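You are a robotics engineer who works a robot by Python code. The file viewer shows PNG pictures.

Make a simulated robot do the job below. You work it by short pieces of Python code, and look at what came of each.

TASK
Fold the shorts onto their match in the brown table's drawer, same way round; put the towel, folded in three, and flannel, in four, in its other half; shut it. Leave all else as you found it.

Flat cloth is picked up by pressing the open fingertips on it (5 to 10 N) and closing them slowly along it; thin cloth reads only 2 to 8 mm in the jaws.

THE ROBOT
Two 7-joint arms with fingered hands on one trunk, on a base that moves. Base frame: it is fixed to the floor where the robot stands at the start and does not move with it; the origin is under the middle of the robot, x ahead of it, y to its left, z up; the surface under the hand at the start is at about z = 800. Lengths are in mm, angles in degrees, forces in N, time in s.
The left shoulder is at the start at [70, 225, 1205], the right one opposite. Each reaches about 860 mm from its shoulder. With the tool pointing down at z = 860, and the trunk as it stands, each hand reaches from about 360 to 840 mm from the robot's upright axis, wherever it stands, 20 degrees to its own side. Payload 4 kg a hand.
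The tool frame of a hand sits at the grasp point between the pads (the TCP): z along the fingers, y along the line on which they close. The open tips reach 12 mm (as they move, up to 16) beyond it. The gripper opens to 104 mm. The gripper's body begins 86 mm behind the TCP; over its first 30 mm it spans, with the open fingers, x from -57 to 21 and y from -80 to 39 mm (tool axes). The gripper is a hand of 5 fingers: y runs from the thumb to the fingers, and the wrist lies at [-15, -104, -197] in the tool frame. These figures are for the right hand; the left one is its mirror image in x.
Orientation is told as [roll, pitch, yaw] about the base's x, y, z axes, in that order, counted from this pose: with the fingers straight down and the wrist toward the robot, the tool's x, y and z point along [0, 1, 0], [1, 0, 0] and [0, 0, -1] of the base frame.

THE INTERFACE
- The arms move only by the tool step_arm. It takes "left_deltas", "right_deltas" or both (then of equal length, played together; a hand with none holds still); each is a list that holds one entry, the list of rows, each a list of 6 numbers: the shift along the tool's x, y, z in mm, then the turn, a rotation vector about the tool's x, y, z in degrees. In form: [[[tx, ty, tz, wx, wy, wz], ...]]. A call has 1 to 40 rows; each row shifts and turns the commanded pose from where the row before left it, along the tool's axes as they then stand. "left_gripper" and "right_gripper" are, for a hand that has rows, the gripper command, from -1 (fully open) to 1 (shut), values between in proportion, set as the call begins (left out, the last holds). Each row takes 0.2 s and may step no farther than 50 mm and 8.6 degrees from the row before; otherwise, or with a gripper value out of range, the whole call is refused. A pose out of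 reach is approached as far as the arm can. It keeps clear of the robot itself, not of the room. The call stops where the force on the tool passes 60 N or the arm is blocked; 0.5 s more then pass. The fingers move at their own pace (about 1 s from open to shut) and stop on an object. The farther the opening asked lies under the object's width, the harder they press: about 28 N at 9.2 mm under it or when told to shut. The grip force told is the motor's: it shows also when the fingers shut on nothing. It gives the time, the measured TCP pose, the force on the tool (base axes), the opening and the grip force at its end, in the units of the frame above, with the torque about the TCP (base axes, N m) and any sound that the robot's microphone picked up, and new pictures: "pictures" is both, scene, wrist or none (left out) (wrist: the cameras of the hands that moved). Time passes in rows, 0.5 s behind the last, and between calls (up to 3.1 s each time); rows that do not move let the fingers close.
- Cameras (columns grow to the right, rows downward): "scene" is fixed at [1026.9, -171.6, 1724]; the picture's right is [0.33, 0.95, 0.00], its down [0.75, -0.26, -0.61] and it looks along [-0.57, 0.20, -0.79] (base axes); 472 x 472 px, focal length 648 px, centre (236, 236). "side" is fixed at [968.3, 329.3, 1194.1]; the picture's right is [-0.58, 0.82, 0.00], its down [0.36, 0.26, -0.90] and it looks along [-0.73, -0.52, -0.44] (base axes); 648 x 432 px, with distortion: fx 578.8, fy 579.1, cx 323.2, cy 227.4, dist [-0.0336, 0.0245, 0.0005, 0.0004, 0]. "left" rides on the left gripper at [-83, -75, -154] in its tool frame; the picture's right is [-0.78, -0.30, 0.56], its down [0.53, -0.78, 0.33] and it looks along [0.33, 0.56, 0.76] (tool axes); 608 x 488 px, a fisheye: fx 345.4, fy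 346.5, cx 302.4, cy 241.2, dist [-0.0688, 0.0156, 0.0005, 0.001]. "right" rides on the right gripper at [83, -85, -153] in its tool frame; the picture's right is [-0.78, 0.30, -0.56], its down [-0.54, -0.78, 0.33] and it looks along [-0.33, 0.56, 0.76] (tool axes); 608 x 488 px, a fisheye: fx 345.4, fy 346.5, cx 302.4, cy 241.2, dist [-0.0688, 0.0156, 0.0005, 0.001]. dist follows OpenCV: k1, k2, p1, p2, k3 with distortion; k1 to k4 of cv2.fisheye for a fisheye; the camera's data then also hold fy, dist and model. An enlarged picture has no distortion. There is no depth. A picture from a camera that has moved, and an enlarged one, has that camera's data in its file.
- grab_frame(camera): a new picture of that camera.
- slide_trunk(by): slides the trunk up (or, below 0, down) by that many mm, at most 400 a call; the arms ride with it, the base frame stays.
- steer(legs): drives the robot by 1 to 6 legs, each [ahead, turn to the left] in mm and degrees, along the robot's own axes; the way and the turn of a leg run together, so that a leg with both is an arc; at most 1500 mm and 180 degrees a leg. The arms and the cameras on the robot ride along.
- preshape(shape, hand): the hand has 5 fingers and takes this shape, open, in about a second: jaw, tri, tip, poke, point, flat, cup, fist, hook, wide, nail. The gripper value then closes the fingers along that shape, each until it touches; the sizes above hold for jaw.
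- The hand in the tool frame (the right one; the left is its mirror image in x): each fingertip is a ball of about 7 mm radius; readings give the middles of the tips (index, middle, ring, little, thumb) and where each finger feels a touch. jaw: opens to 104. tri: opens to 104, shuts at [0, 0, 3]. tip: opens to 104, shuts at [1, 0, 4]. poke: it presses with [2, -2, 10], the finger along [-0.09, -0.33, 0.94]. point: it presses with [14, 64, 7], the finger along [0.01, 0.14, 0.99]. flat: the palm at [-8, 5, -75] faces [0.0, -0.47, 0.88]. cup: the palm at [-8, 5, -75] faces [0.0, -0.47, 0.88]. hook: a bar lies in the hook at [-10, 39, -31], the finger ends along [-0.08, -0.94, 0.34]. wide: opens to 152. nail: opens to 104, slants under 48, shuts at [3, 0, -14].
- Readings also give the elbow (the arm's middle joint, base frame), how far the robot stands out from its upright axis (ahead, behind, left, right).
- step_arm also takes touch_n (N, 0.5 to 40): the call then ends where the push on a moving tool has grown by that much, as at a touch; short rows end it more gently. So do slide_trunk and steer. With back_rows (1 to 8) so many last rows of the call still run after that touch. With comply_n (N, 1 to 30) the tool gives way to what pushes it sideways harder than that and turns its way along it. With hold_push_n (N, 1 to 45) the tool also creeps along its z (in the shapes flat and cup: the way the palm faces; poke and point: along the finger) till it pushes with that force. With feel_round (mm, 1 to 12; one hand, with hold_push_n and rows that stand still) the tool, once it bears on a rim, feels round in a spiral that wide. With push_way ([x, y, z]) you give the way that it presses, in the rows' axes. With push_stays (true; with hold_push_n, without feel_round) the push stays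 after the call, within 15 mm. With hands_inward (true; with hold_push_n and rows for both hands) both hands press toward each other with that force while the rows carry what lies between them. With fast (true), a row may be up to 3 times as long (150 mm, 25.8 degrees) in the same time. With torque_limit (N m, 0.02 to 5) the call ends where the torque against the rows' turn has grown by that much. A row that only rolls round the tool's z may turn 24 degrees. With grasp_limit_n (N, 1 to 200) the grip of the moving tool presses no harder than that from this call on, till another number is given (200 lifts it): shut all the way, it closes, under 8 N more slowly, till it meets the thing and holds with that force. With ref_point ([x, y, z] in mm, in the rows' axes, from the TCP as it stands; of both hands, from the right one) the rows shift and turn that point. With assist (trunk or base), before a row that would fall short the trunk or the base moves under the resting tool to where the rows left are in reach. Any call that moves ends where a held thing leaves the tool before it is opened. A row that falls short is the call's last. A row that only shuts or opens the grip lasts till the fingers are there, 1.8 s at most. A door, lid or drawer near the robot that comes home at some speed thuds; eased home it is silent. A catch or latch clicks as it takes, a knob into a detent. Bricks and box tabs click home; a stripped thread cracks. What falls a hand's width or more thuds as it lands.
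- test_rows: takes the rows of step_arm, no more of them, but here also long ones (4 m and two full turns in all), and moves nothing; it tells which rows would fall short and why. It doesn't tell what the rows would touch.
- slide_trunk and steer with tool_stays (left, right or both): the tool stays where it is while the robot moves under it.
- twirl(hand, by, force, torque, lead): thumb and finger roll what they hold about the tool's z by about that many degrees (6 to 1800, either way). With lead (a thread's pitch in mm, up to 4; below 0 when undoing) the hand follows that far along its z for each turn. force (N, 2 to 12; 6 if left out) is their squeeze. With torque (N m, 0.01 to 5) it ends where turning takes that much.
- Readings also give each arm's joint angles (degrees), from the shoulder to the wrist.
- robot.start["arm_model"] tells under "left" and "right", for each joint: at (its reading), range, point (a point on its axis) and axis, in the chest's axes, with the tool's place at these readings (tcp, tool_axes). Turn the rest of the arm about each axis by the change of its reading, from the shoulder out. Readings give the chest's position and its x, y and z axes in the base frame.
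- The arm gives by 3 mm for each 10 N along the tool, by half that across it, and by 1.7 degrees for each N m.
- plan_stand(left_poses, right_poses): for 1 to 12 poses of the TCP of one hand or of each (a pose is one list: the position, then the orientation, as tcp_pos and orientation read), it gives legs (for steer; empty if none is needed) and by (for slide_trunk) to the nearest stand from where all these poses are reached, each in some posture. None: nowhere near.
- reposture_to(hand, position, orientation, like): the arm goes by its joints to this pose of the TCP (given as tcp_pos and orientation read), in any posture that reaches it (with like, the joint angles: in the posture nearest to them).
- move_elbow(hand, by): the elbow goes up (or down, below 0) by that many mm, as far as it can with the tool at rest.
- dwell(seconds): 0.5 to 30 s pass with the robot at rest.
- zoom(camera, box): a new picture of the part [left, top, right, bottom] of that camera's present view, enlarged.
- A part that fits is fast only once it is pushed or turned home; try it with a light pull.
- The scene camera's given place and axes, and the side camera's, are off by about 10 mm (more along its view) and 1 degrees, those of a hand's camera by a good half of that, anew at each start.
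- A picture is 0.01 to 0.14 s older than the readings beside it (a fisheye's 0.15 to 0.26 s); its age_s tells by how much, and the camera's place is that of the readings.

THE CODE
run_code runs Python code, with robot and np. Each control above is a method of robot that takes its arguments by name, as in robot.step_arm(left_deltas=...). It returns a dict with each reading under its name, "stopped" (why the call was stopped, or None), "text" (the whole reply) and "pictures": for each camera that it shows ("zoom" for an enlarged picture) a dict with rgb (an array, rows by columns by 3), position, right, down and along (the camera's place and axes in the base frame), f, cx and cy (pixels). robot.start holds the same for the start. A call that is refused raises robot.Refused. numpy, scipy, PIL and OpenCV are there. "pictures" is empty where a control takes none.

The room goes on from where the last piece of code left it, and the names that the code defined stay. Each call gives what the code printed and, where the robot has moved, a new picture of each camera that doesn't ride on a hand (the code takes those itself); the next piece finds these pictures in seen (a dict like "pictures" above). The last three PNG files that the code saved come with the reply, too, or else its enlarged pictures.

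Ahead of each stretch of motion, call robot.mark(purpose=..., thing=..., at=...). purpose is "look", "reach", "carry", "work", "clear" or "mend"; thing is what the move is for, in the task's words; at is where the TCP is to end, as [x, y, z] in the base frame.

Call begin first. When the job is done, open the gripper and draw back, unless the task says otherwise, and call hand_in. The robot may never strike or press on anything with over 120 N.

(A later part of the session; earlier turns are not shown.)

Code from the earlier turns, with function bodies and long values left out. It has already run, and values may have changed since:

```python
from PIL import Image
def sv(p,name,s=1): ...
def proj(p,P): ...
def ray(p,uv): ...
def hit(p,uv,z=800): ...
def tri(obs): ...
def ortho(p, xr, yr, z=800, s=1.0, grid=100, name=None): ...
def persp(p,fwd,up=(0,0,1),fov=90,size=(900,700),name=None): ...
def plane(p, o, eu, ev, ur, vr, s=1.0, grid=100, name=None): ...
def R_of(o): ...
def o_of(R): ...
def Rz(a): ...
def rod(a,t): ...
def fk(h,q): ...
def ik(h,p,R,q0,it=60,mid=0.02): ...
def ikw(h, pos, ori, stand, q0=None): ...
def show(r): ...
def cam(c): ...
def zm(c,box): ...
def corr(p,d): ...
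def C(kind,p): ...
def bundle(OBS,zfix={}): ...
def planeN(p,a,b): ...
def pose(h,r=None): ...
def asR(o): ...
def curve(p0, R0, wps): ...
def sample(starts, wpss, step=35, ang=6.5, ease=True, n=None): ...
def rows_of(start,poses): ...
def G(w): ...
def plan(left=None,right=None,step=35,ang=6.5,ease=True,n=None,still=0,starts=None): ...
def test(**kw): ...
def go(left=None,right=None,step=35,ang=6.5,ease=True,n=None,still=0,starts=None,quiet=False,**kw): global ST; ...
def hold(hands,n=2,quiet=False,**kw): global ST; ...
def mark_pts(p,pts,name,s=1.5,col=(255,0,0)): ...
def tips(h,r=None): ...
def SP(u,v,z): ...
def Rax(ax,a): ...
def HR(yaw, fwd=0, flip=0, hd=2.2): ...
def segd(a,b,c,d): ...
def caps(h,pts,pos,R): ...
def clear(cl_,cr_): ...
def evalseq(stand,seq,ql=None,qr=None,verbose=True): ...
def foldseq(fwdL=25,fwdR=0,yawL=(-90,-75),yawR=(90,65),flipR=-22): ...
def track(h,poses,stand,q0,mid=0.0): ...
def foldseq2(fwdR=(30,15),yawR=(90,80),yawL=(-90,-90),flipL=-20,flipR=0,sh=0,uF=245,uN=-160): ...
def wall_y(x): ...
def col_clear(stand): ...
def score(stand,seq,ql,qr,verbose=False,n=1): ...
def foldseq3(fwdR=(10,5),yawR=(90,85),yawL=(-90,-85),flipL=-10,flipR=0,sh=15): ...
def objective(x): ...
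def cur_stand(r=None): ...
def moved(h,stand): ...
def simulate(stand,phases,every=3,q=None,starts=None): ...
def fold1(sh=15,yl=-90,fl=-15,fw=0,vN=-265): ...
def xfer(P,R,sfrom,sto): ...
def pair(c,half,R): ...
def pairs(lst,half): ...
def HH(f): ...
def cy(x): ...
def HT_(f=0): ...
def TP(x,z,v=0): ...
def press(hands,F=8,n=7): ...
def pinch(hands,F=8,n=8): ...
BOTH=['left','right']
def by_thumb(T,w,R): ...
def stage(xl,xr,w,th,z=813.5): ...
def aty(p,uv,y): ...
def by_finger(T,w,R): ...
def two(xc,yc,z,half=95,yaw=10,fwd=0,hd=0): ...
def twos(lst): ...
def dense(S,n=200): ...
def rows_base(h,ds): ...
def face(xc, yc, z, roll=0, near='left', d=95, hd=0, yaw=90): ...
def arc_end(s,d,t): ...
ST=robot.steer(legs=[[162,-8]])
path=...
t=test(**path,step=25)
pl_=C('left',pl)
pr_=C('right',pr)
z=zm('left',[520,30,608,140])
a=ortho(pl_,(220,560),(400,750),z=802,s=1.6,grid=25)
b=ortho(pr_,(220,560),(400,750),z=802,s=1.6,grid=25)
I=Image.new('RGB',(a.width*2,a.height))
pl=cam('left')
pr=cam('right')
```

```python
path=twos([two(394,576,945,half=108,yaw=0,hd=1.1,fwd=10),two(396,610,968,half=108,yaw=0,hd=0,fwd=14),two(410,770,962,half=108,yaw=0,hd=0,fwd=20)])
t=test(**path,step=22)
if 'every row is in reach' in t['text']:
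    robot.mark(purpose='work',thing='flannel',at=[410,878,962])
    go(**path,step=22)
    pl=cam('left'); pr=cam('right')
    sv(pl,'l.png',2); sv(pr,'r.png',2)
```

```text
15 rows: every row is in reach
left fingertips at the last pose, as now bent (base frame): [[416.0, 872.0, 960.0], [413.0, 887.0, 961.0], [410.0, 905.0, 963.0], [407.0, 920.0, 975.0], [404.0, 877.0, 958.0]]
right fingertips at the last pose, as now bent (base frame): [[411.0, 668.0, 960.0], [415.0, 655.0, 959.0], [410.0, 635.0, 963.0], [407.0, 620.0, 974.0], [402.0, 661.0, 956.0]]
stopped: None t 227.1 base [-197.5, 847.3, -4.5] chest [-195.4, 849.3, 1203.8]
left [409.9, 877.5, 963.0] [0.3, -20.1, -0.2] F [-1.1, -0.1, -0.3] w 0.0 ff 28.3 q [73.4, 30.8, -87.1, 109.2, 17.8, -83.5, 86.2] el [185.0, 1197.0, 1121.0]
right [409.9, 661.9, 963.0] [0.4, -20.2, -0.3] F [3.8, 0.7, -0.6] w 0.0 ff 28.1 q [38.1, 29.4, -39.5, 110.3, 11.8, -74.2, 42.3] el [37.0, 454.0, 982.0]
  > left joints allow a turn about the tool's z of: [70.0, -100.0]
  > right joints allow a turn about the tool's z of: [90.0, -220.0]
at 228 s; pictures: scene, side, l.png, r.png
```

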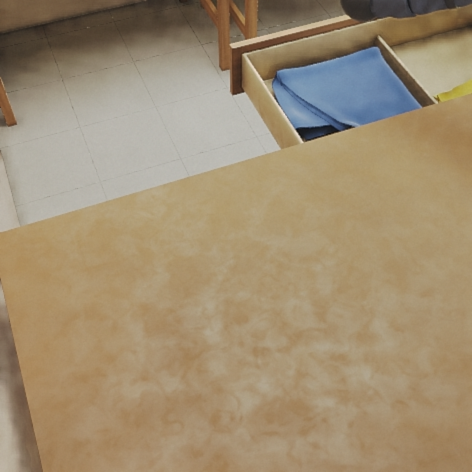

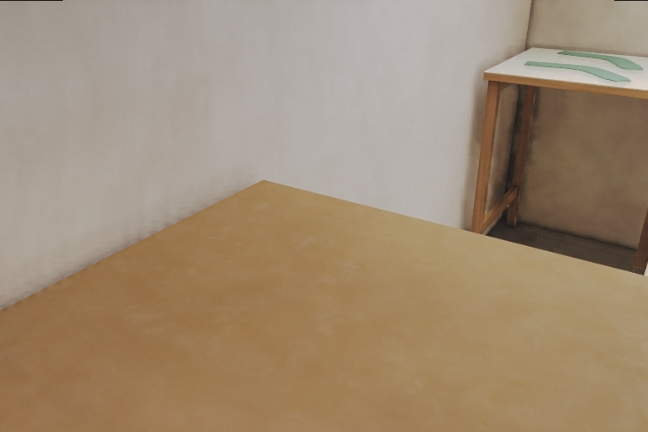

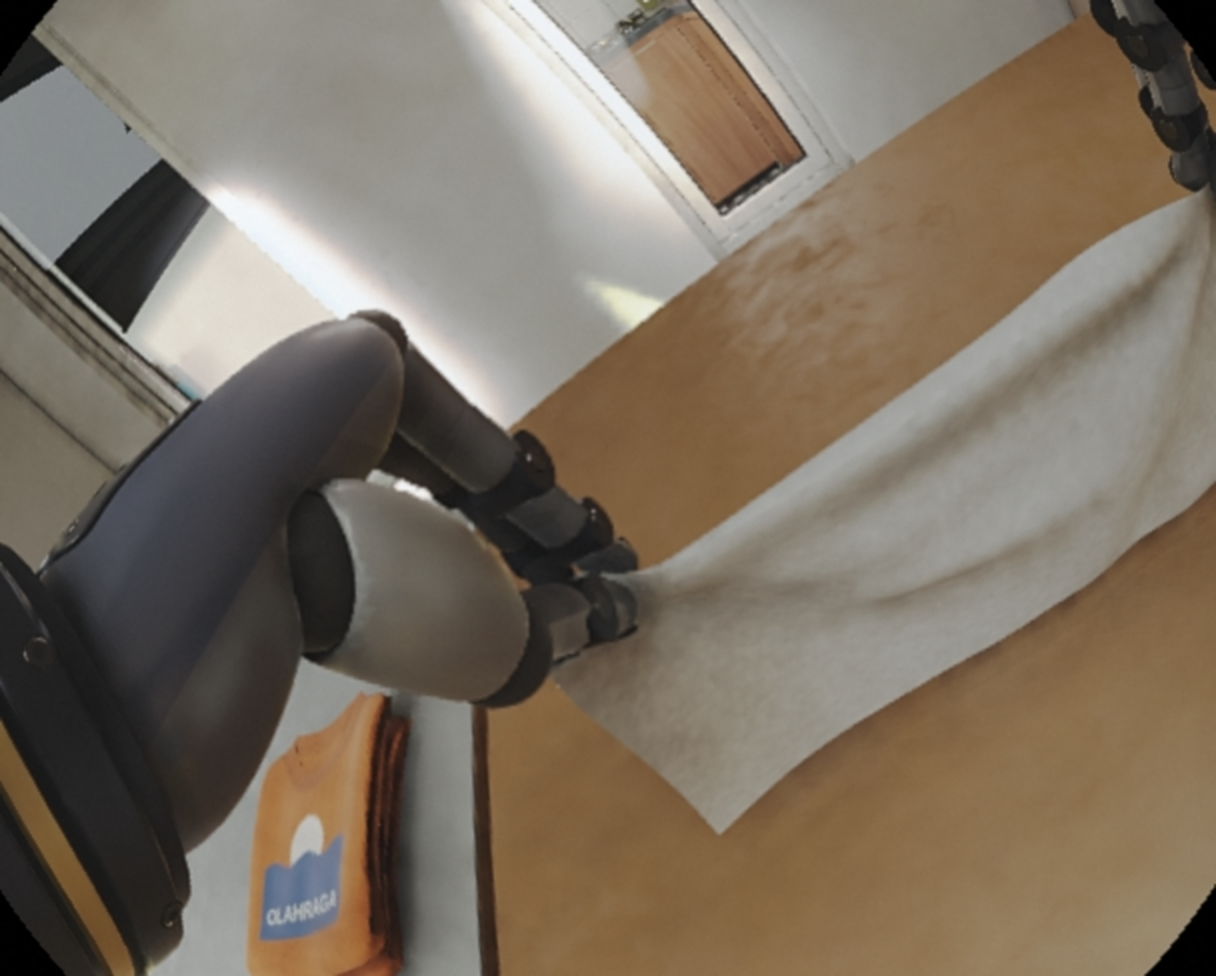

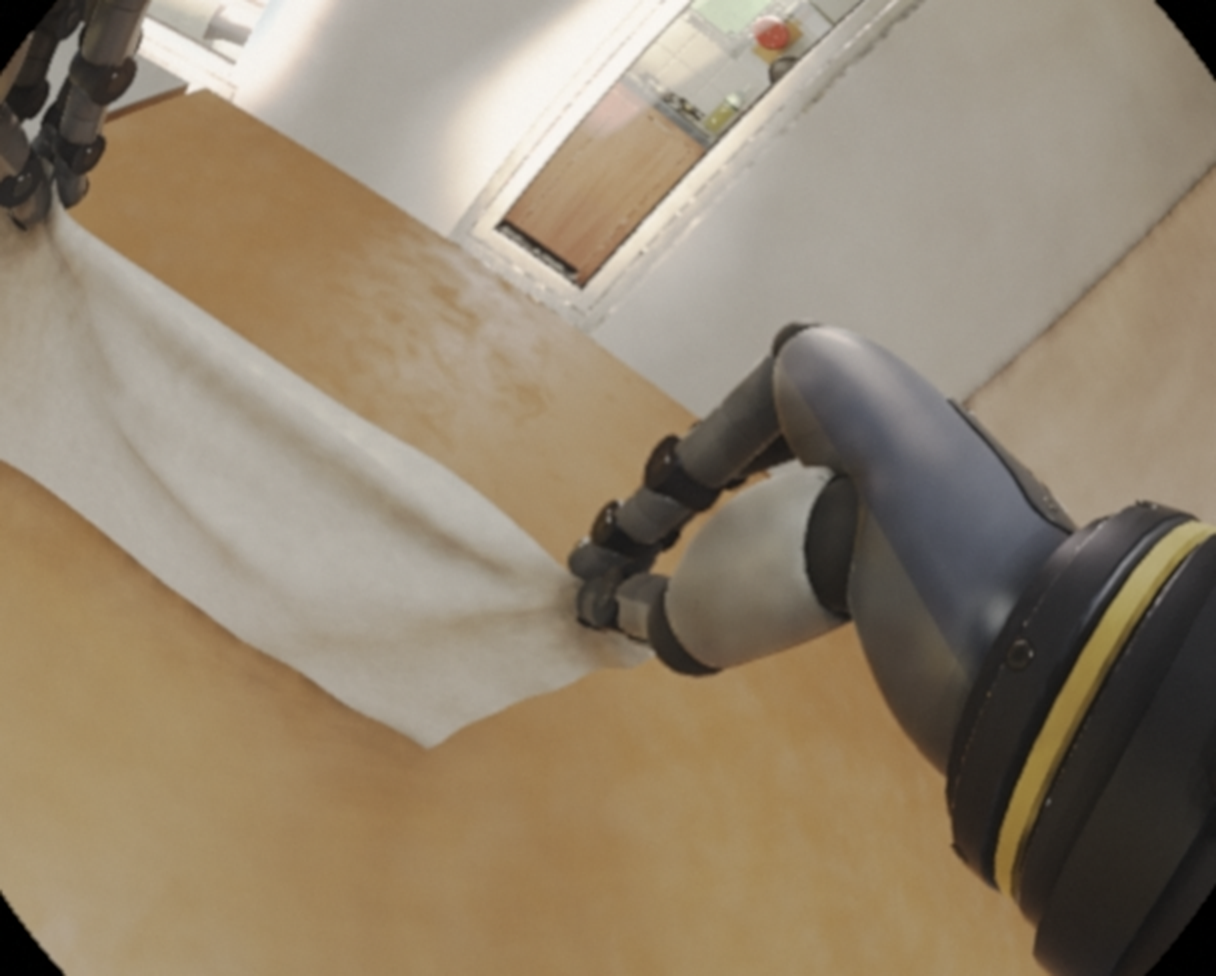

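```python
pl_=C('left',pl); pr_=C('right',pr)
SL=np.array([(721,833),(790,770),(860,720),(970,658),(1080,592),(1140,540),(1215,483)])/2
SR=np.array([(0,460),(60,500),(150,570),(240,638),(300,672),(350,705),(430,747)])/2
DR=dense(SR,300)
for uv in SL:
    best=min(((tri([(pl_,uv),(pr_,w)]),tuple(w)) for w in DR),key=lambda t:t[0][1][0]+ (0 if 780<t[0][0][2]<900 else 50))
    print(uv,best[0][0].round(0),np.round(best[0][1],2),np.round(best[1]))
for nm,p,uv in (('Lc',pl_,SL[0]),('Rc',pr_,SR[-1])):
    print(nm,[hit(p,uv,z).round(0) for z in (850,840,830,820,810)])
z=zm('right',[170,280,350,400]); sv(z,'z1.png',1.3)
z=zm('left',[260,300,440,440]); sv(z,'z2.png',1.3)
```

```text
[360.5 416.5] [376. 876. 878.] [21.9 21.9] [  0. 230.]
[395. 385.] [426. 902. 790.] [1. 1.] [  0. 230.]
[430. 360.] [427. 861. 799.] [0.1 0.1] [ 27. 248.]
[485. 329.] [399. 803. 852.] [0. 0.] [ 58. 272.]
[540. 296.] [372. 766. 899.] [0. 0.] [ 88. 295.]
[570. 270.] [403. 723. 841.] [0. 0.] [141. 331.]
[607.5 241.5] [387. 695. 867.] [0. 0.] [176. 353.]
Lc [array([382., 913., 850.]), array([387., 918., 840.]), array([391., 923., 830.]), array([395., 929., 820.]), array([400., 934., 810.])]
Rc [array([396., 657., 850.]), array([401., 653., 840.]), array([407., 650., 830.]), array([412., 646., 820.]), array([417., 643., 810.])]
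at 228 s; pictures: z1.png, z2.png
```

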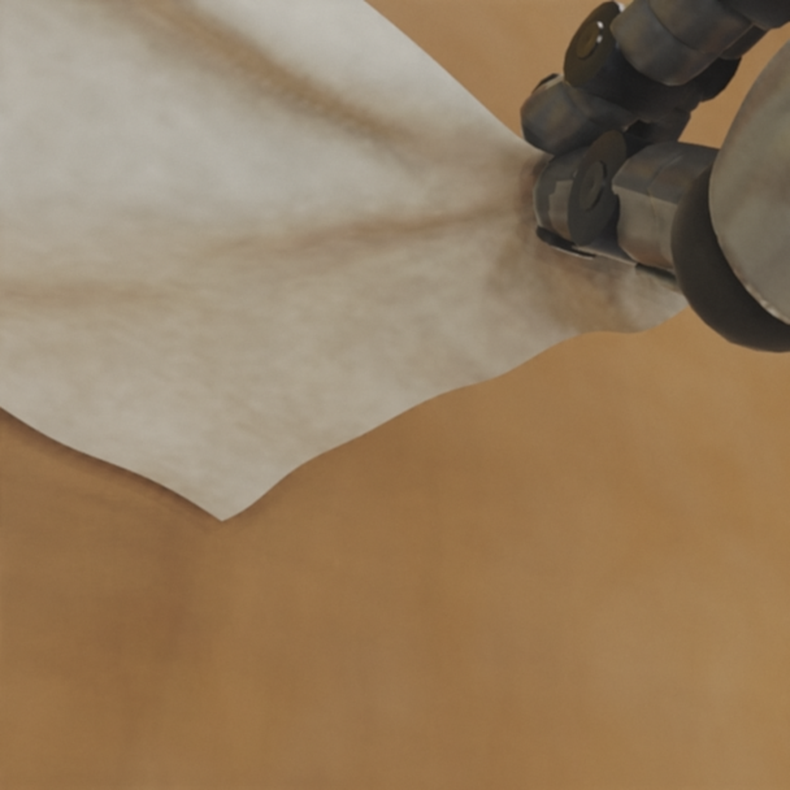

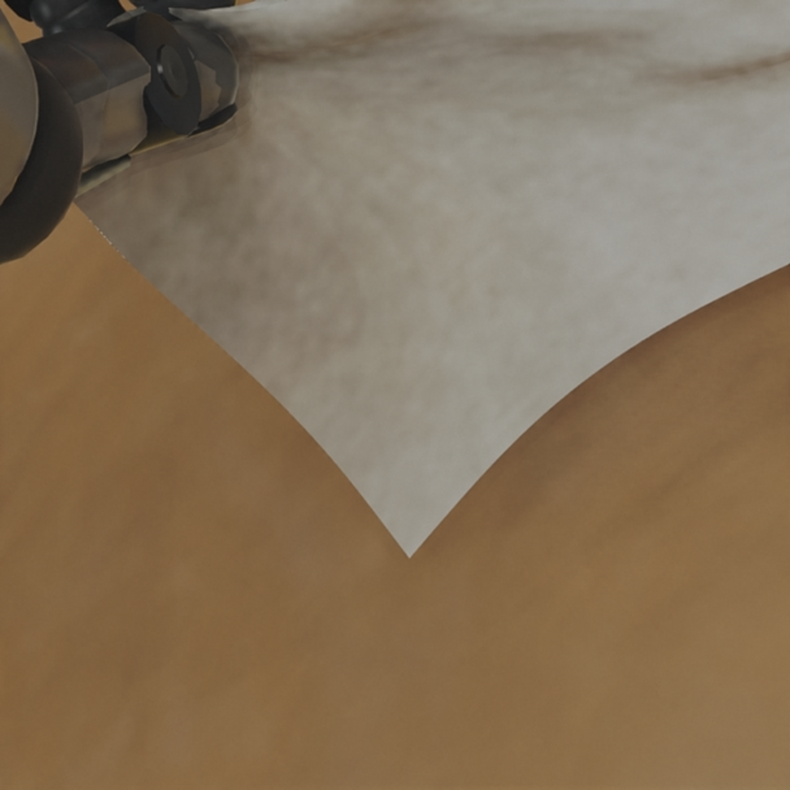

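```python
path=twos([two(408,772,943,half=109,yaw=0,hd=0,fwd=21),two(365,774,917,half=109,yaw=0,hd=0,fwd=25),two(295,776,864,half=109,yaw=0,hd=0,fwd=32),two(236,778,829,half=109,yaw=0,hd=0,fwd=36)])
t=test(**path,step=17)
if 'every row is in reach' in t['text']:
    robot.mark(purpose='work',thing='flannel',at=[236,887,829])
    go(**path,step=17)
    pl=cam('left'); pr=cam('right')
    pl_=C('left',pl); pr_=C('right',pr)
    a=ortho(pl_,(180,430),(600,960),z=804,s=2.4,grid=25,name='o1.png')
    sv(pl,'l.png',2); sv(pr,'r.png',2)
```

```text
15 rows: every row is in reach
left fingertips at the last pose, as now bent (base frame): [[243.0, 880.0, 827.0], [239.0, 895.0, 827.0], [236.0, 913.0, 828.0], [230.0, 928.0, 839.0], [232.0, 885.0, 822.0]]
right fingertips at the last pose, as now bent (base frame): [[238.0, 675.0, 825.0], [243.0, 663.0, 827.0], [237.0, 642.0, 829.0], [230.0, 627.0, 839.0], [230.0, 667.0, 820.0]]
stopped: None t 231.5 base [-197.5, 847.3, -4.5] chest [-195.4, 849.4, 1203.5]
left [236.3, 885.7, 828.2] [-0.4, -36.2, 0.4] F [1.4, -1.8, 0.9] w 0.0 ff 28.6 q [49.3, 27.9, -111.4, 120.1, -31.6, -105.0, 107.4] el [125.0, 1188.0, 1002.0]
right [236.5, 668.7, 828.2] [-0.3, -35.9, 0.1] F [1.3, 1.4, -0.9] w 0.0 ff 28.4 q [-7.6, 37.7, -42.2, 124.9, -44.7, -50.5, 72.3] el [-180.0, 431.0, 935.0]
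  > left joints allow a turn about the tool's z of: [130.0, -90.0]
  > right joints allow a turn about the tool's z of: [80.0, -120.0]
at 231 s; pictures: scene, side, o1.png, l.png, r.png
```

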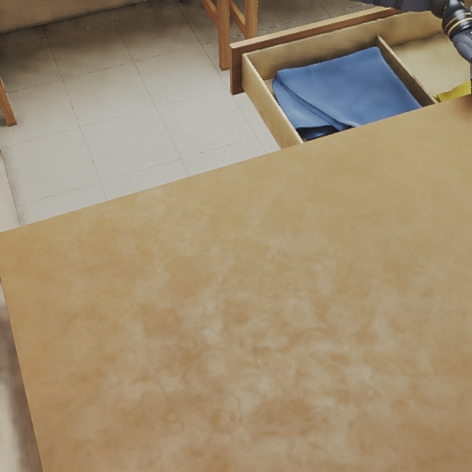

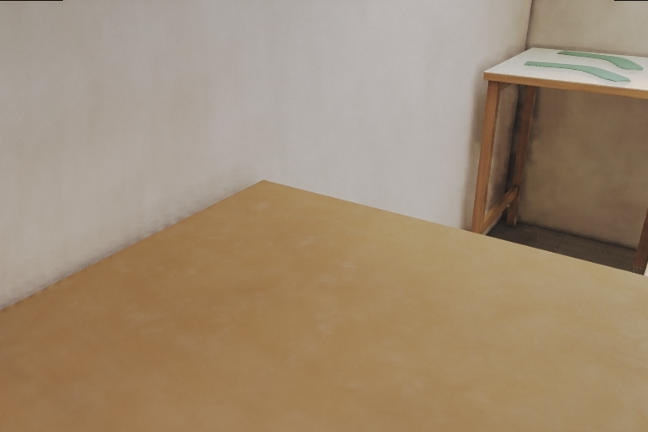

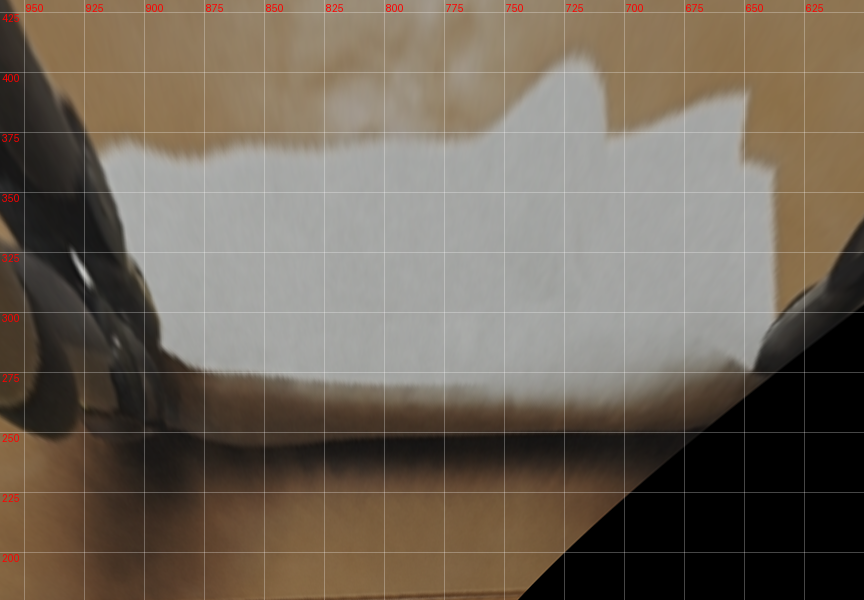

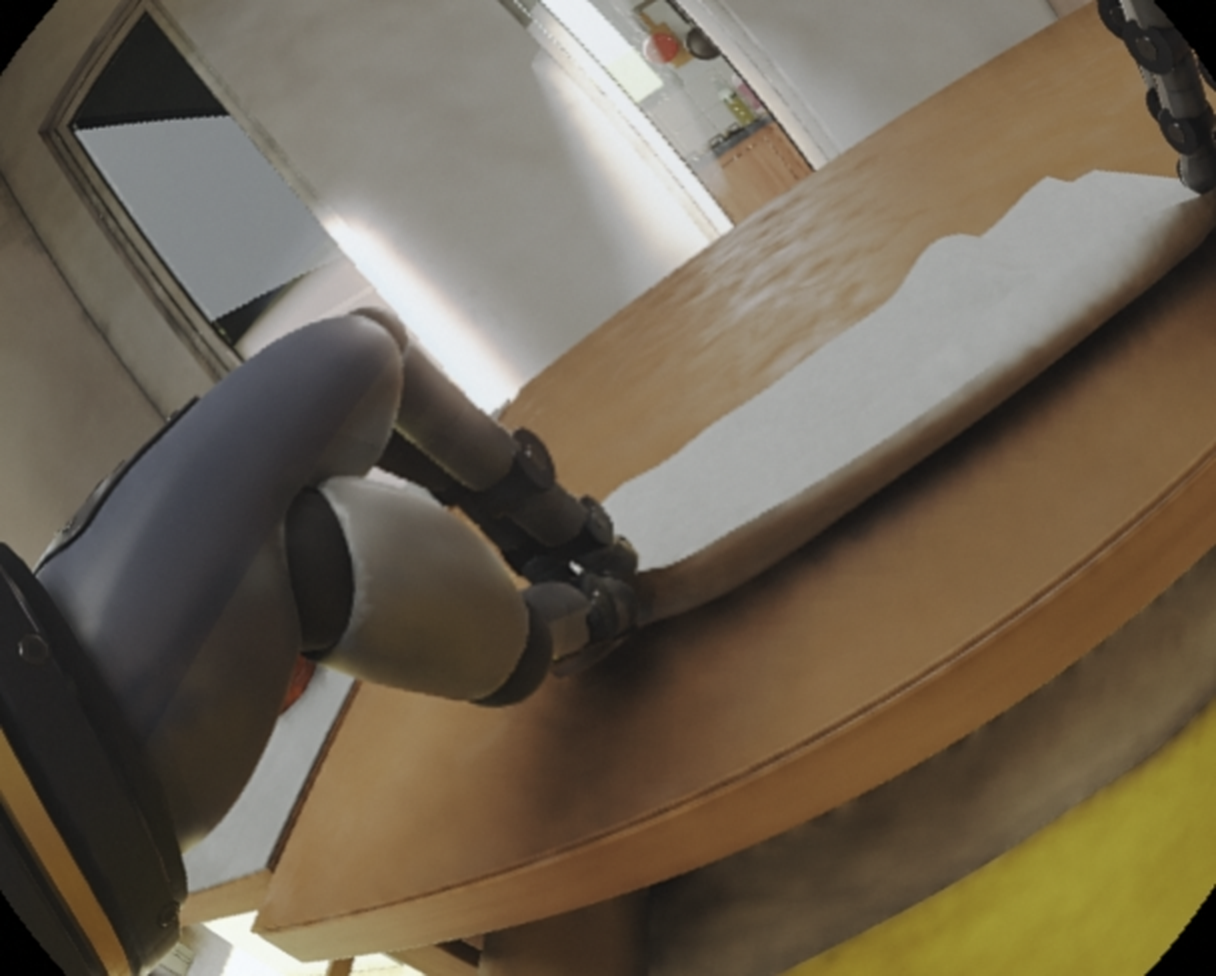

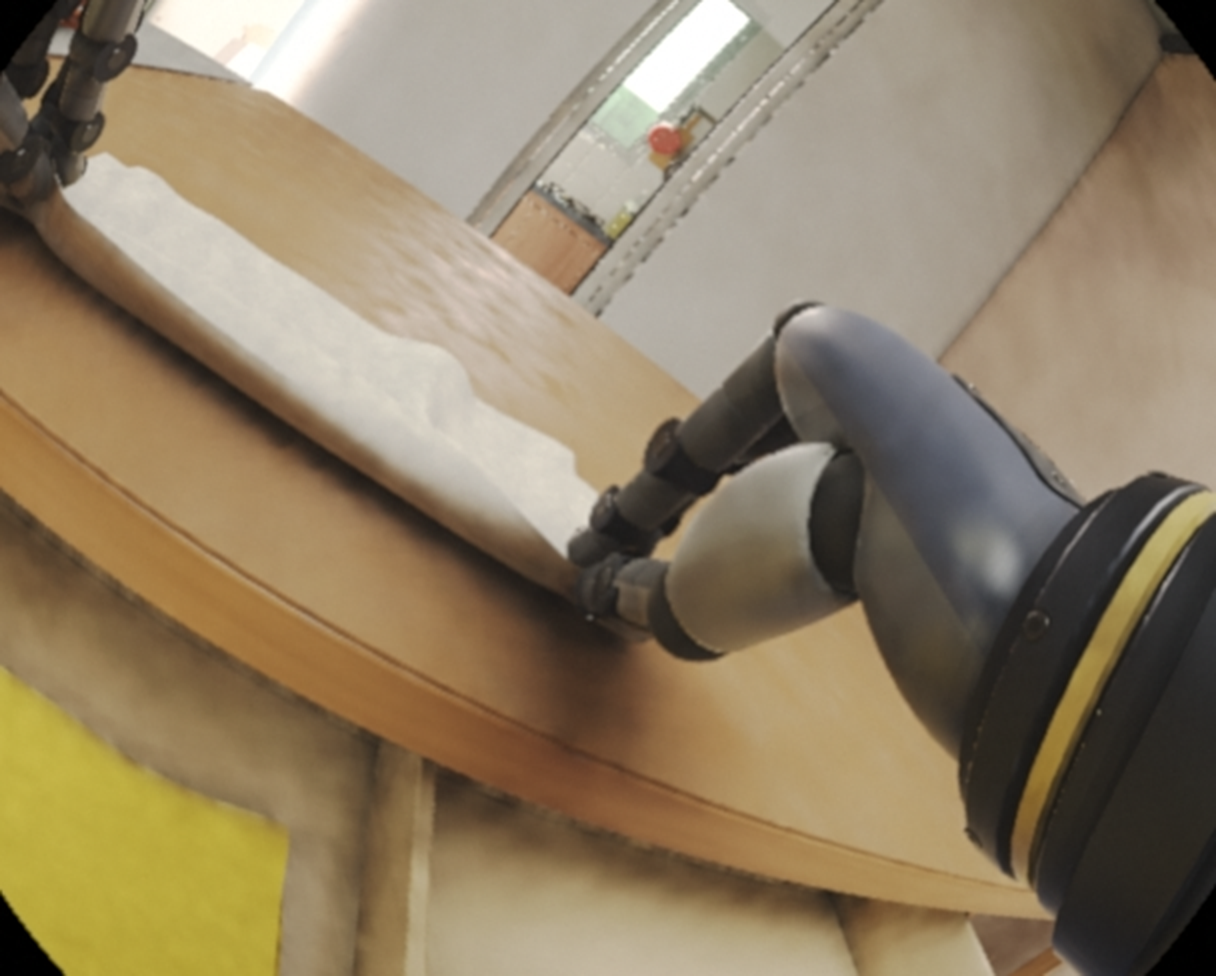

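```python
z=zm('right',[170,140,310,290]); sv(z,'z1.png',1.4)
z=zm('left',[430,60,608,200]); sv(z,'z2.png',1.4)
b=ortho(pr_,(180,430),(600,960),z=804,s=2.4,grid=25,name='o2.png')
print(tri([(pl_,(945/2,236/2)),(pr_,(438/2,347/2))]))
print(tri([(pl_,(1049/2,177/2)),(pr_,(574/2,452/2))]))
```

```text
(array([323.6, 737.4, 827.3]), [0.5814336335411137, 0.5805930787845103])
(array([384.1, 651.4, 804.7]), [0.36840559757265456, 0.3672397731636674])
at 231 s; pictures: z1.png, z2.png, o2.png
```

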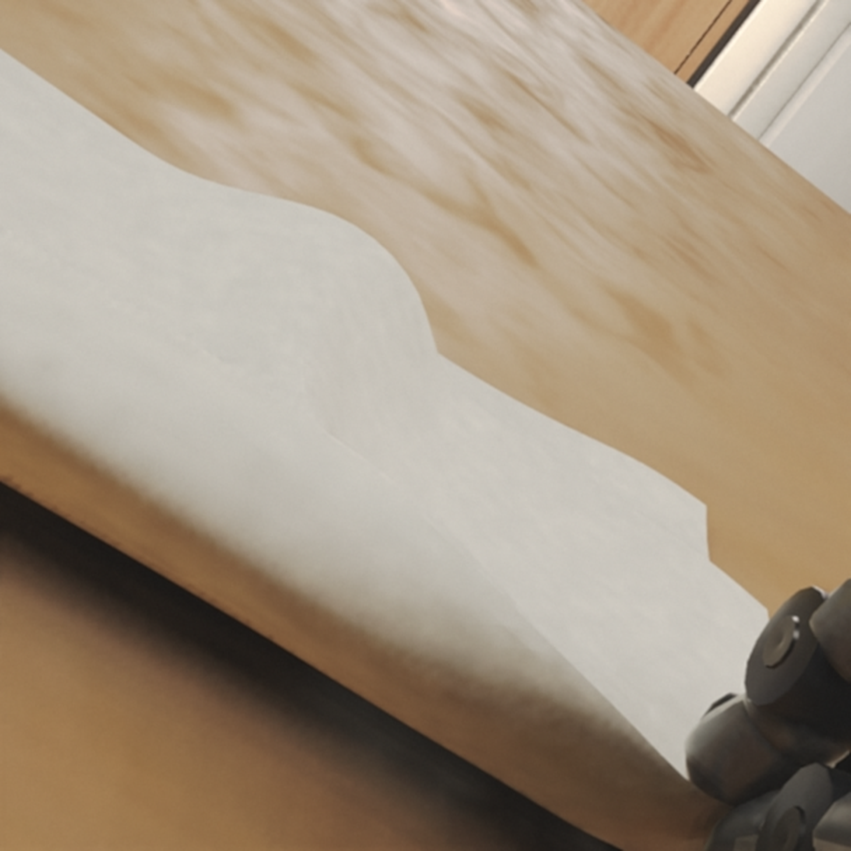

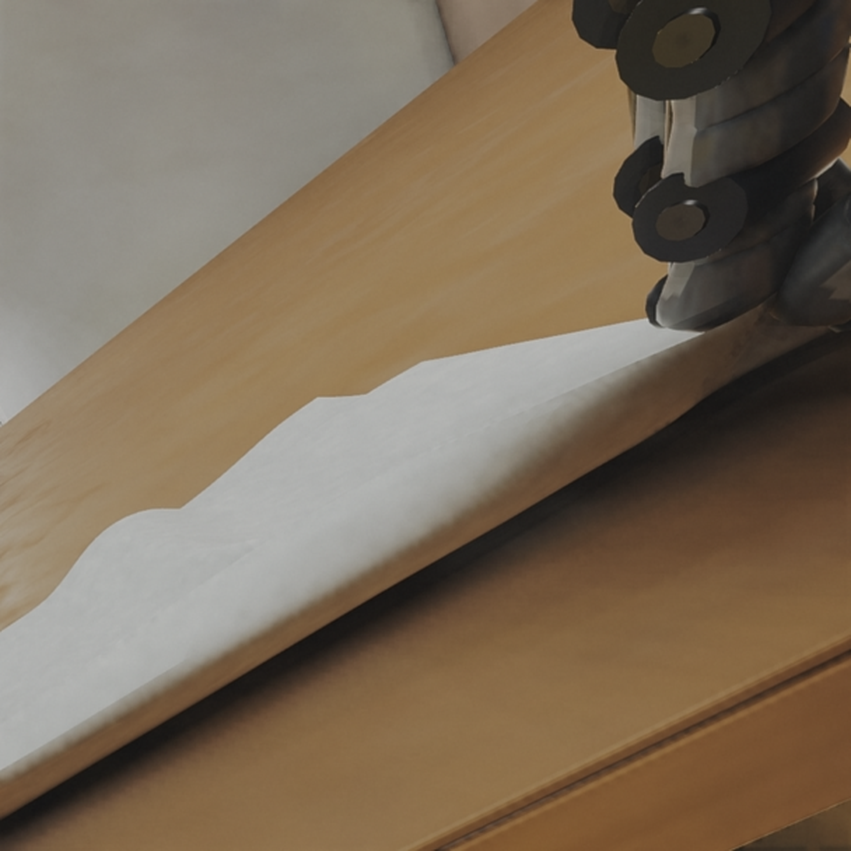

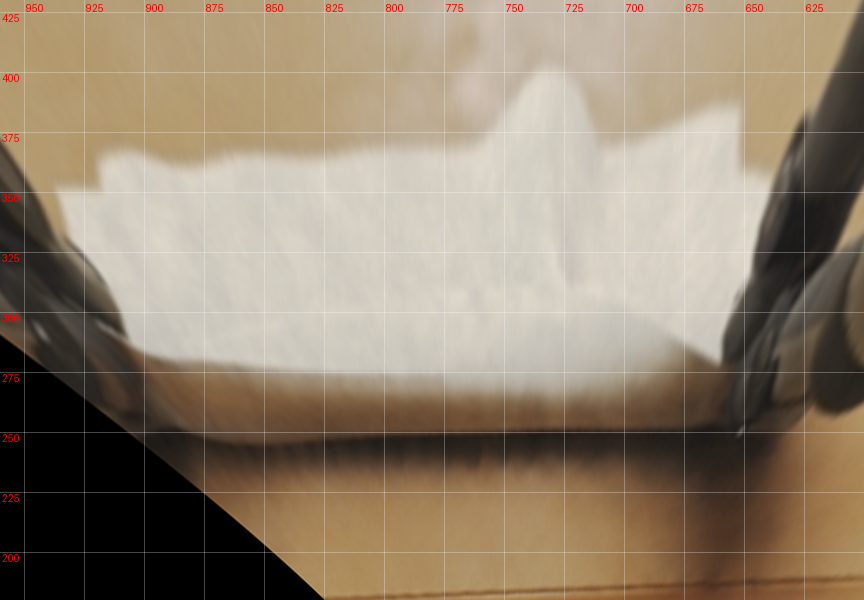

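```python
k=dict(half=109,yaw=0,hd=0)
path=twos([two(275,778,870,fwd=28,**k),two(330,778,908,fwd=20,**k),two(372,778,929,fwd=14,**k)])
t=test(**path,step=20)
if 'every row is in reach' in t['text']:
    robot.mark(purpose='mend',thing='flannel',at=[372,887,929])
    go(**path,step=20)
    pl=cam('left'); pr=cam('right')
    pl_=C('left',pl); pr_=C('right',pr)
    a=ortho(pl_,(260,480),(600,960),z=802,s=1.6,grid=25);b=ortho(pr_,(260,480),(600,960),z=802,s=1.6,grid=25)
    I=Image.new('RGB',(a.width*2,a.height));I.paste(a,(0,0));I.paste(b,(a.width,0));I.save('o.png')
    sv(pl,'l.png',2); sv(pr,'r.png',2)
```

```text
11 rows: every row is in reach
left fingertips at the last pose, as now bent (base frame): [[377.0, 882.0, 925.0], [375.0, 897.0, 927.0], [372.0, 915.0, 929.0], [371.0, 930.0, 942.0], [366.0, 887.0, 925.0]]
right fingertips at the last pose, as now bent (base frame): [[372.0, 675.0, 927.0], [377.0, 663.0, 926.0], [372.0, 642.0, 930.0], [370.0, 627.0, 942.0], [363.0, 667.0, 924.0]]
stopped: None t 234.0 base [-197.6, 847.3, -4.5] chest [-195.4, 849.4, 1203.8]
left [372.3, 886.9, 929.8] [0.2, -13.7, 0.0] F [-0.8, -2.2, -0.1] w 0.0 ff 28.3 q [68.9, 32.7, -85.6, 113.1, 20.4, -85.9, 85.9] el [174.0, 1208.0, 1101.0]
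right [371.9, 668.7, 929.5] [0.2, -14.0, 0.0] F [1.5, 0.7, 0.3] w 0.0 ff 28.3 q [33.7, 29.4, -39.2, 113.8, 12.8, -79.0, 41.9] el [20.0, 455.0, 968.0]
  > left joints allow a turn about the tool's z of: [240.0, -90.0]
  > right joints allow a turn about the tool's z of: [80.0, -220.0]
at 235 s; pictures: scene, side, o.png, l.png, r.png
```

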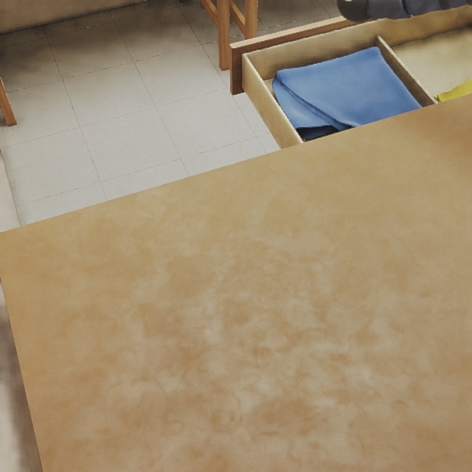

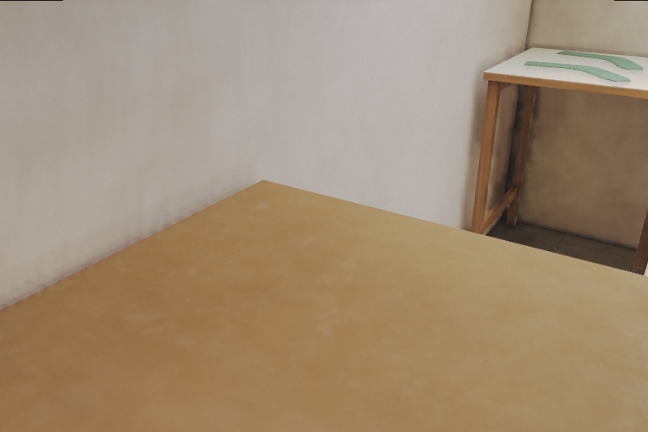

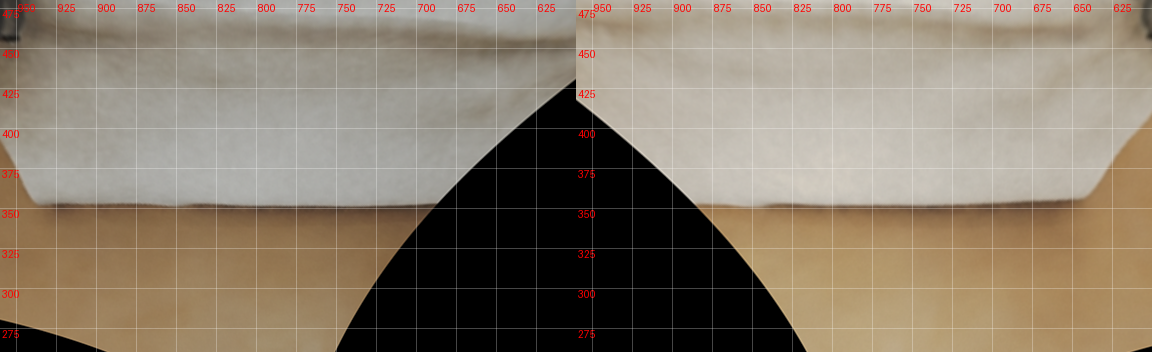

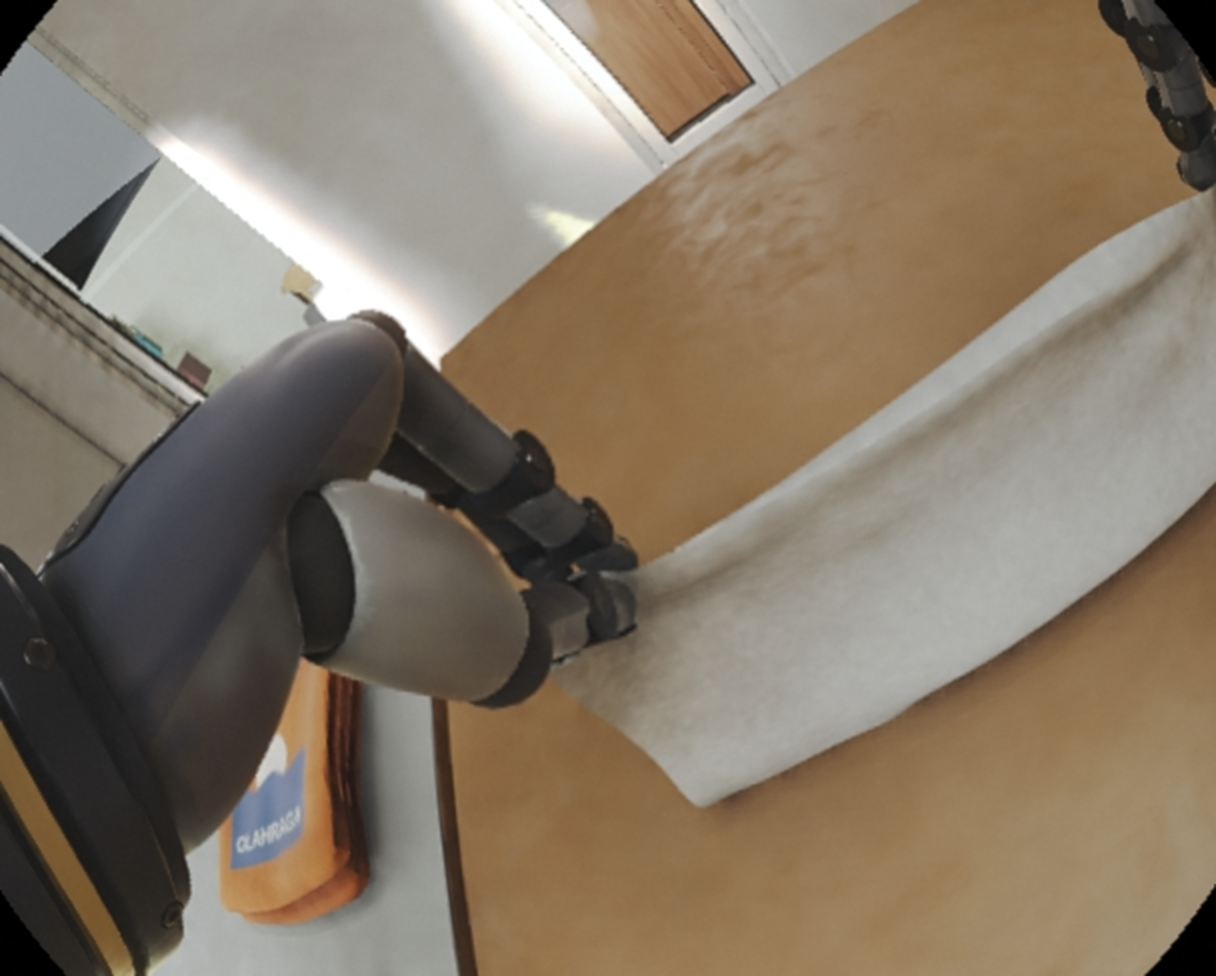

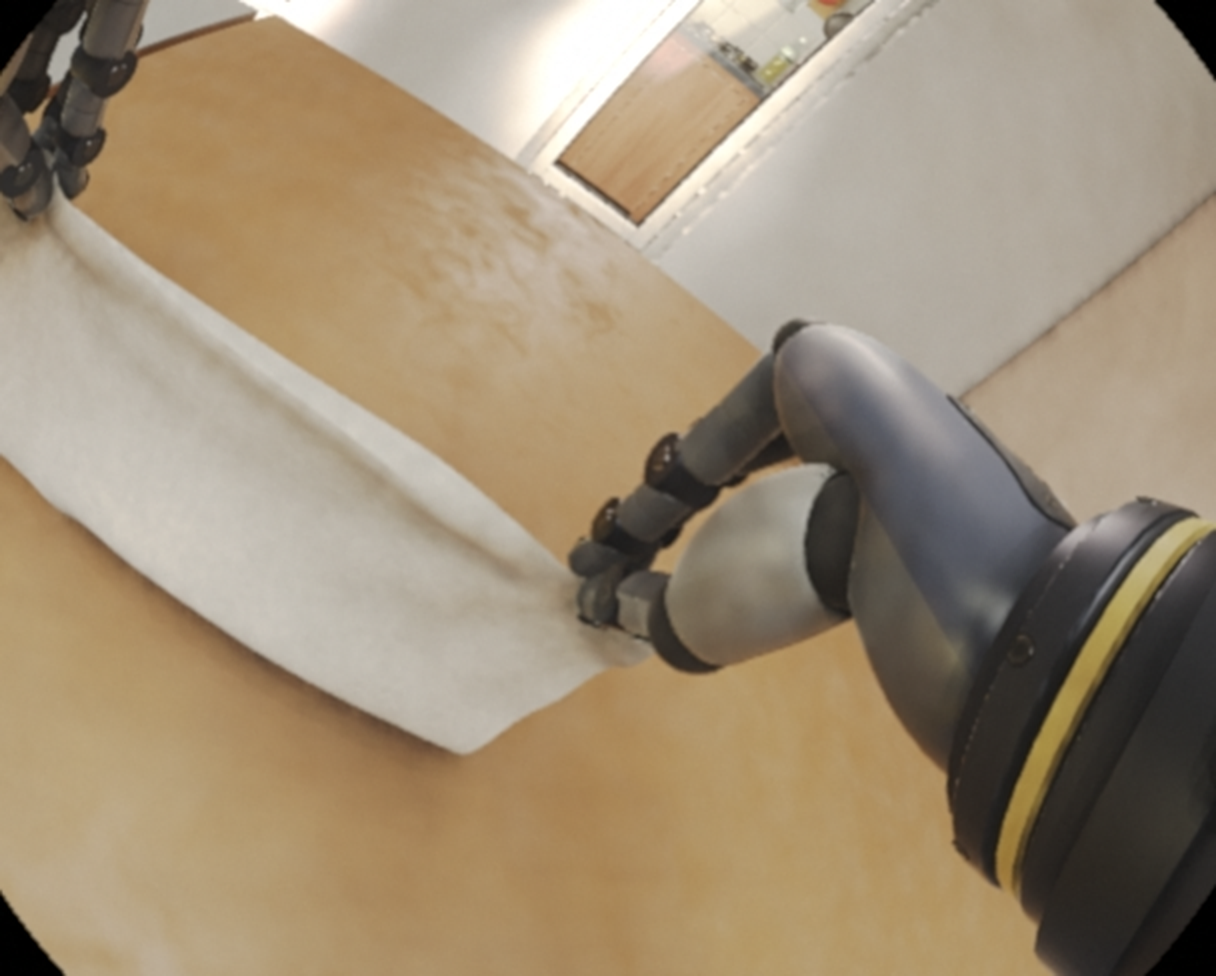

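```python
path=twos([two(366,778,913,fwd=14,**k),two(335,778,895,fwd=16,**k),two(295,778,866,fwd=20,**k),two(268,778,838,fwd=24,**k)])
robot.mark(purpose='work',thing='flannel',at=[268,887,838])
go(**path,step=16)
pl=cam('left'); pr=cam('right')
pl_=C('left',pl); pr_=C('right',pr)
a=ortho(pl_,(220,430),(600,960),z=804,s=2.4,grid=25,name='o1.png');b=ortho(pr_,(220,430),(600,960),z=804,s=2.4,grid=25,name='o2.png')
sv(pr,'r.png',2)
```

```text
stopped: None t 237.4 base [-197.5, 847.3, -4.5] chest [-195.5, 849.5, 1204.0]
left [268.0, 887.2, 837.2] [0.2, -24.2, 0.0] F [2.2, -1.9, 1.9] w 0.0 ff 28.2 q [53.8, 31.3, -101.7, 121.7, -12.6, -96.2, 101.9] el [137.0, 1204.0, 1028.0]
right [267.9, 669.2, 837.9] [-0.1, -24.0, 0.2] F [3.3, 1.5, 1.1] w 0.0 ff 27.7 q [5.8, 37.3, -43.0, 125.3, -17.5, -61.8, 57.5] el [-117.0, 428.0, 936.0]
  > left joints allow a turn about the tool's z of: [110.0, -70.0]
  > right joints allow a turn about the tool's z of: [80.0, -300.0]
at 237 s; pictures: scene, side, o1.png, o2.png, r.png
```

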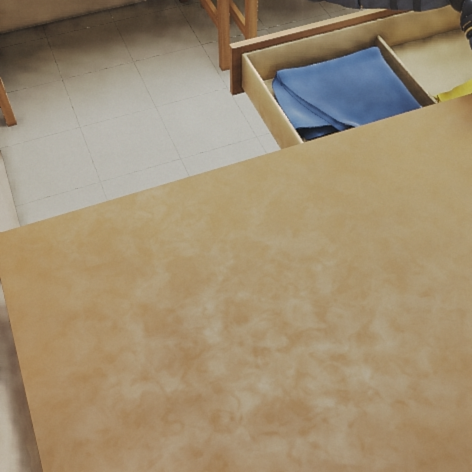

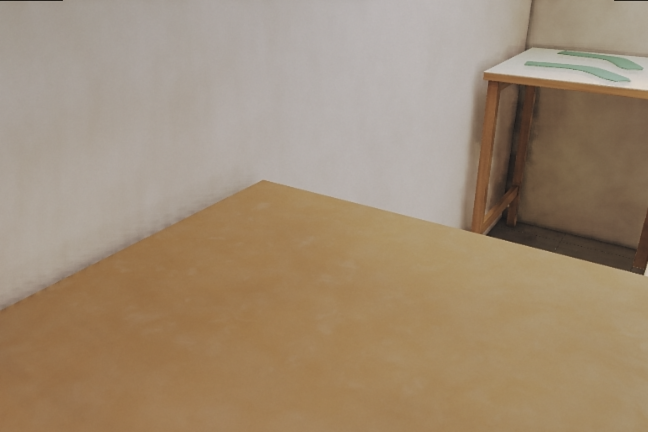

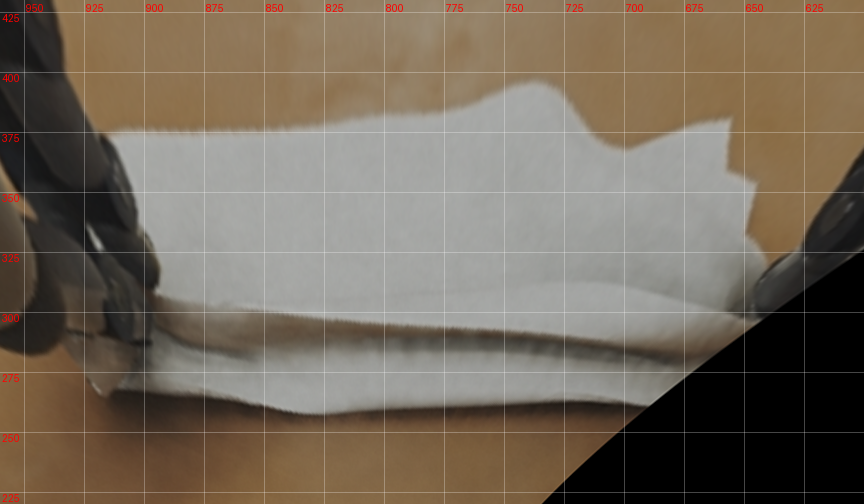

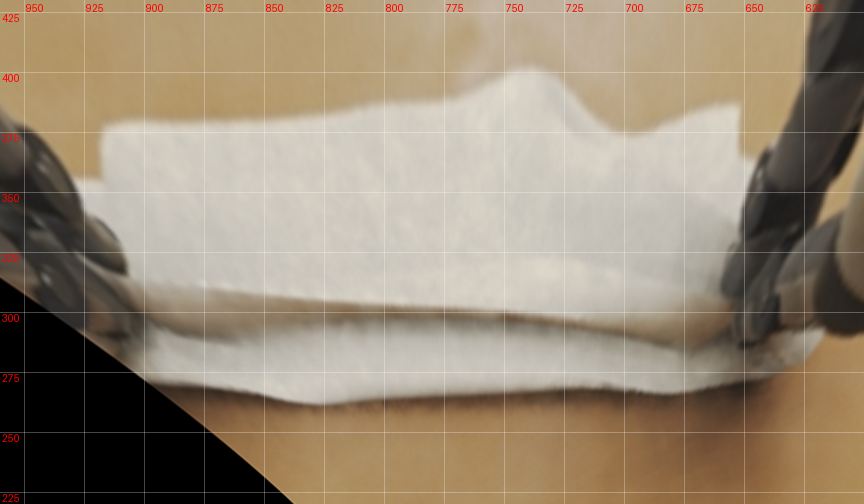

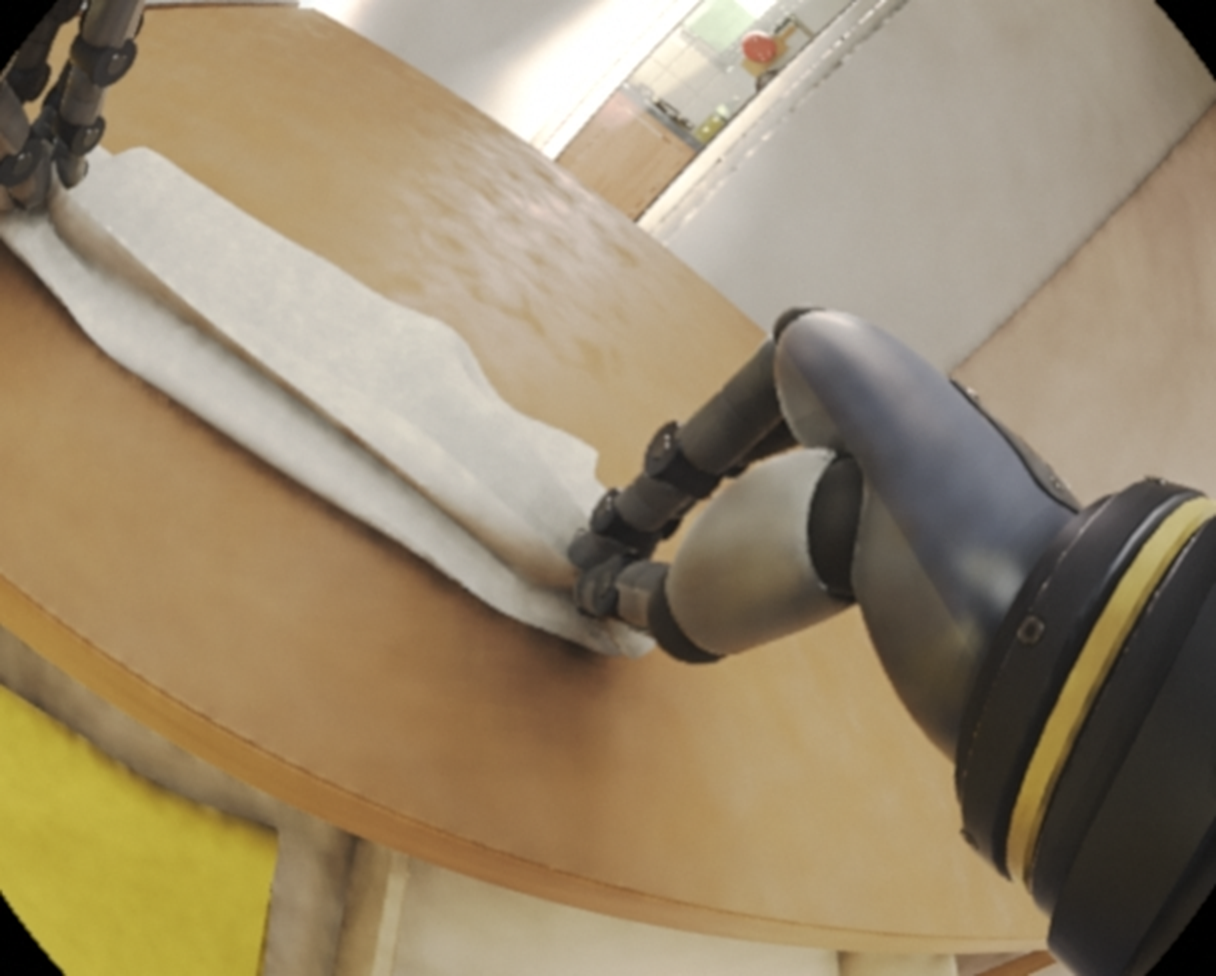

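```python
z=zm('right',[215,170,325,280]); sv(z,'z1.png',1.3)
z=zm('left',[490,60,608,170]); sv(z,'z2.png',1.3)
z=zm('right',[20,50,110,140]); sv(z,'z3.png',1.3)
from PIL import ImageOps
for n in ('z1.png','z2.png','z3.png'):
    im=np.asarray(Image.open(n).convert('RGB')).astype(float);g=im.mean(2);hi=np.percentile(g,97)
    Image.fromarray(np.clip((im-hi+45)*5,0,255).astype(np.uint8)).save(n)
```

```text
at 237 s; pictures: z1.png, z2.png, z3.png
```

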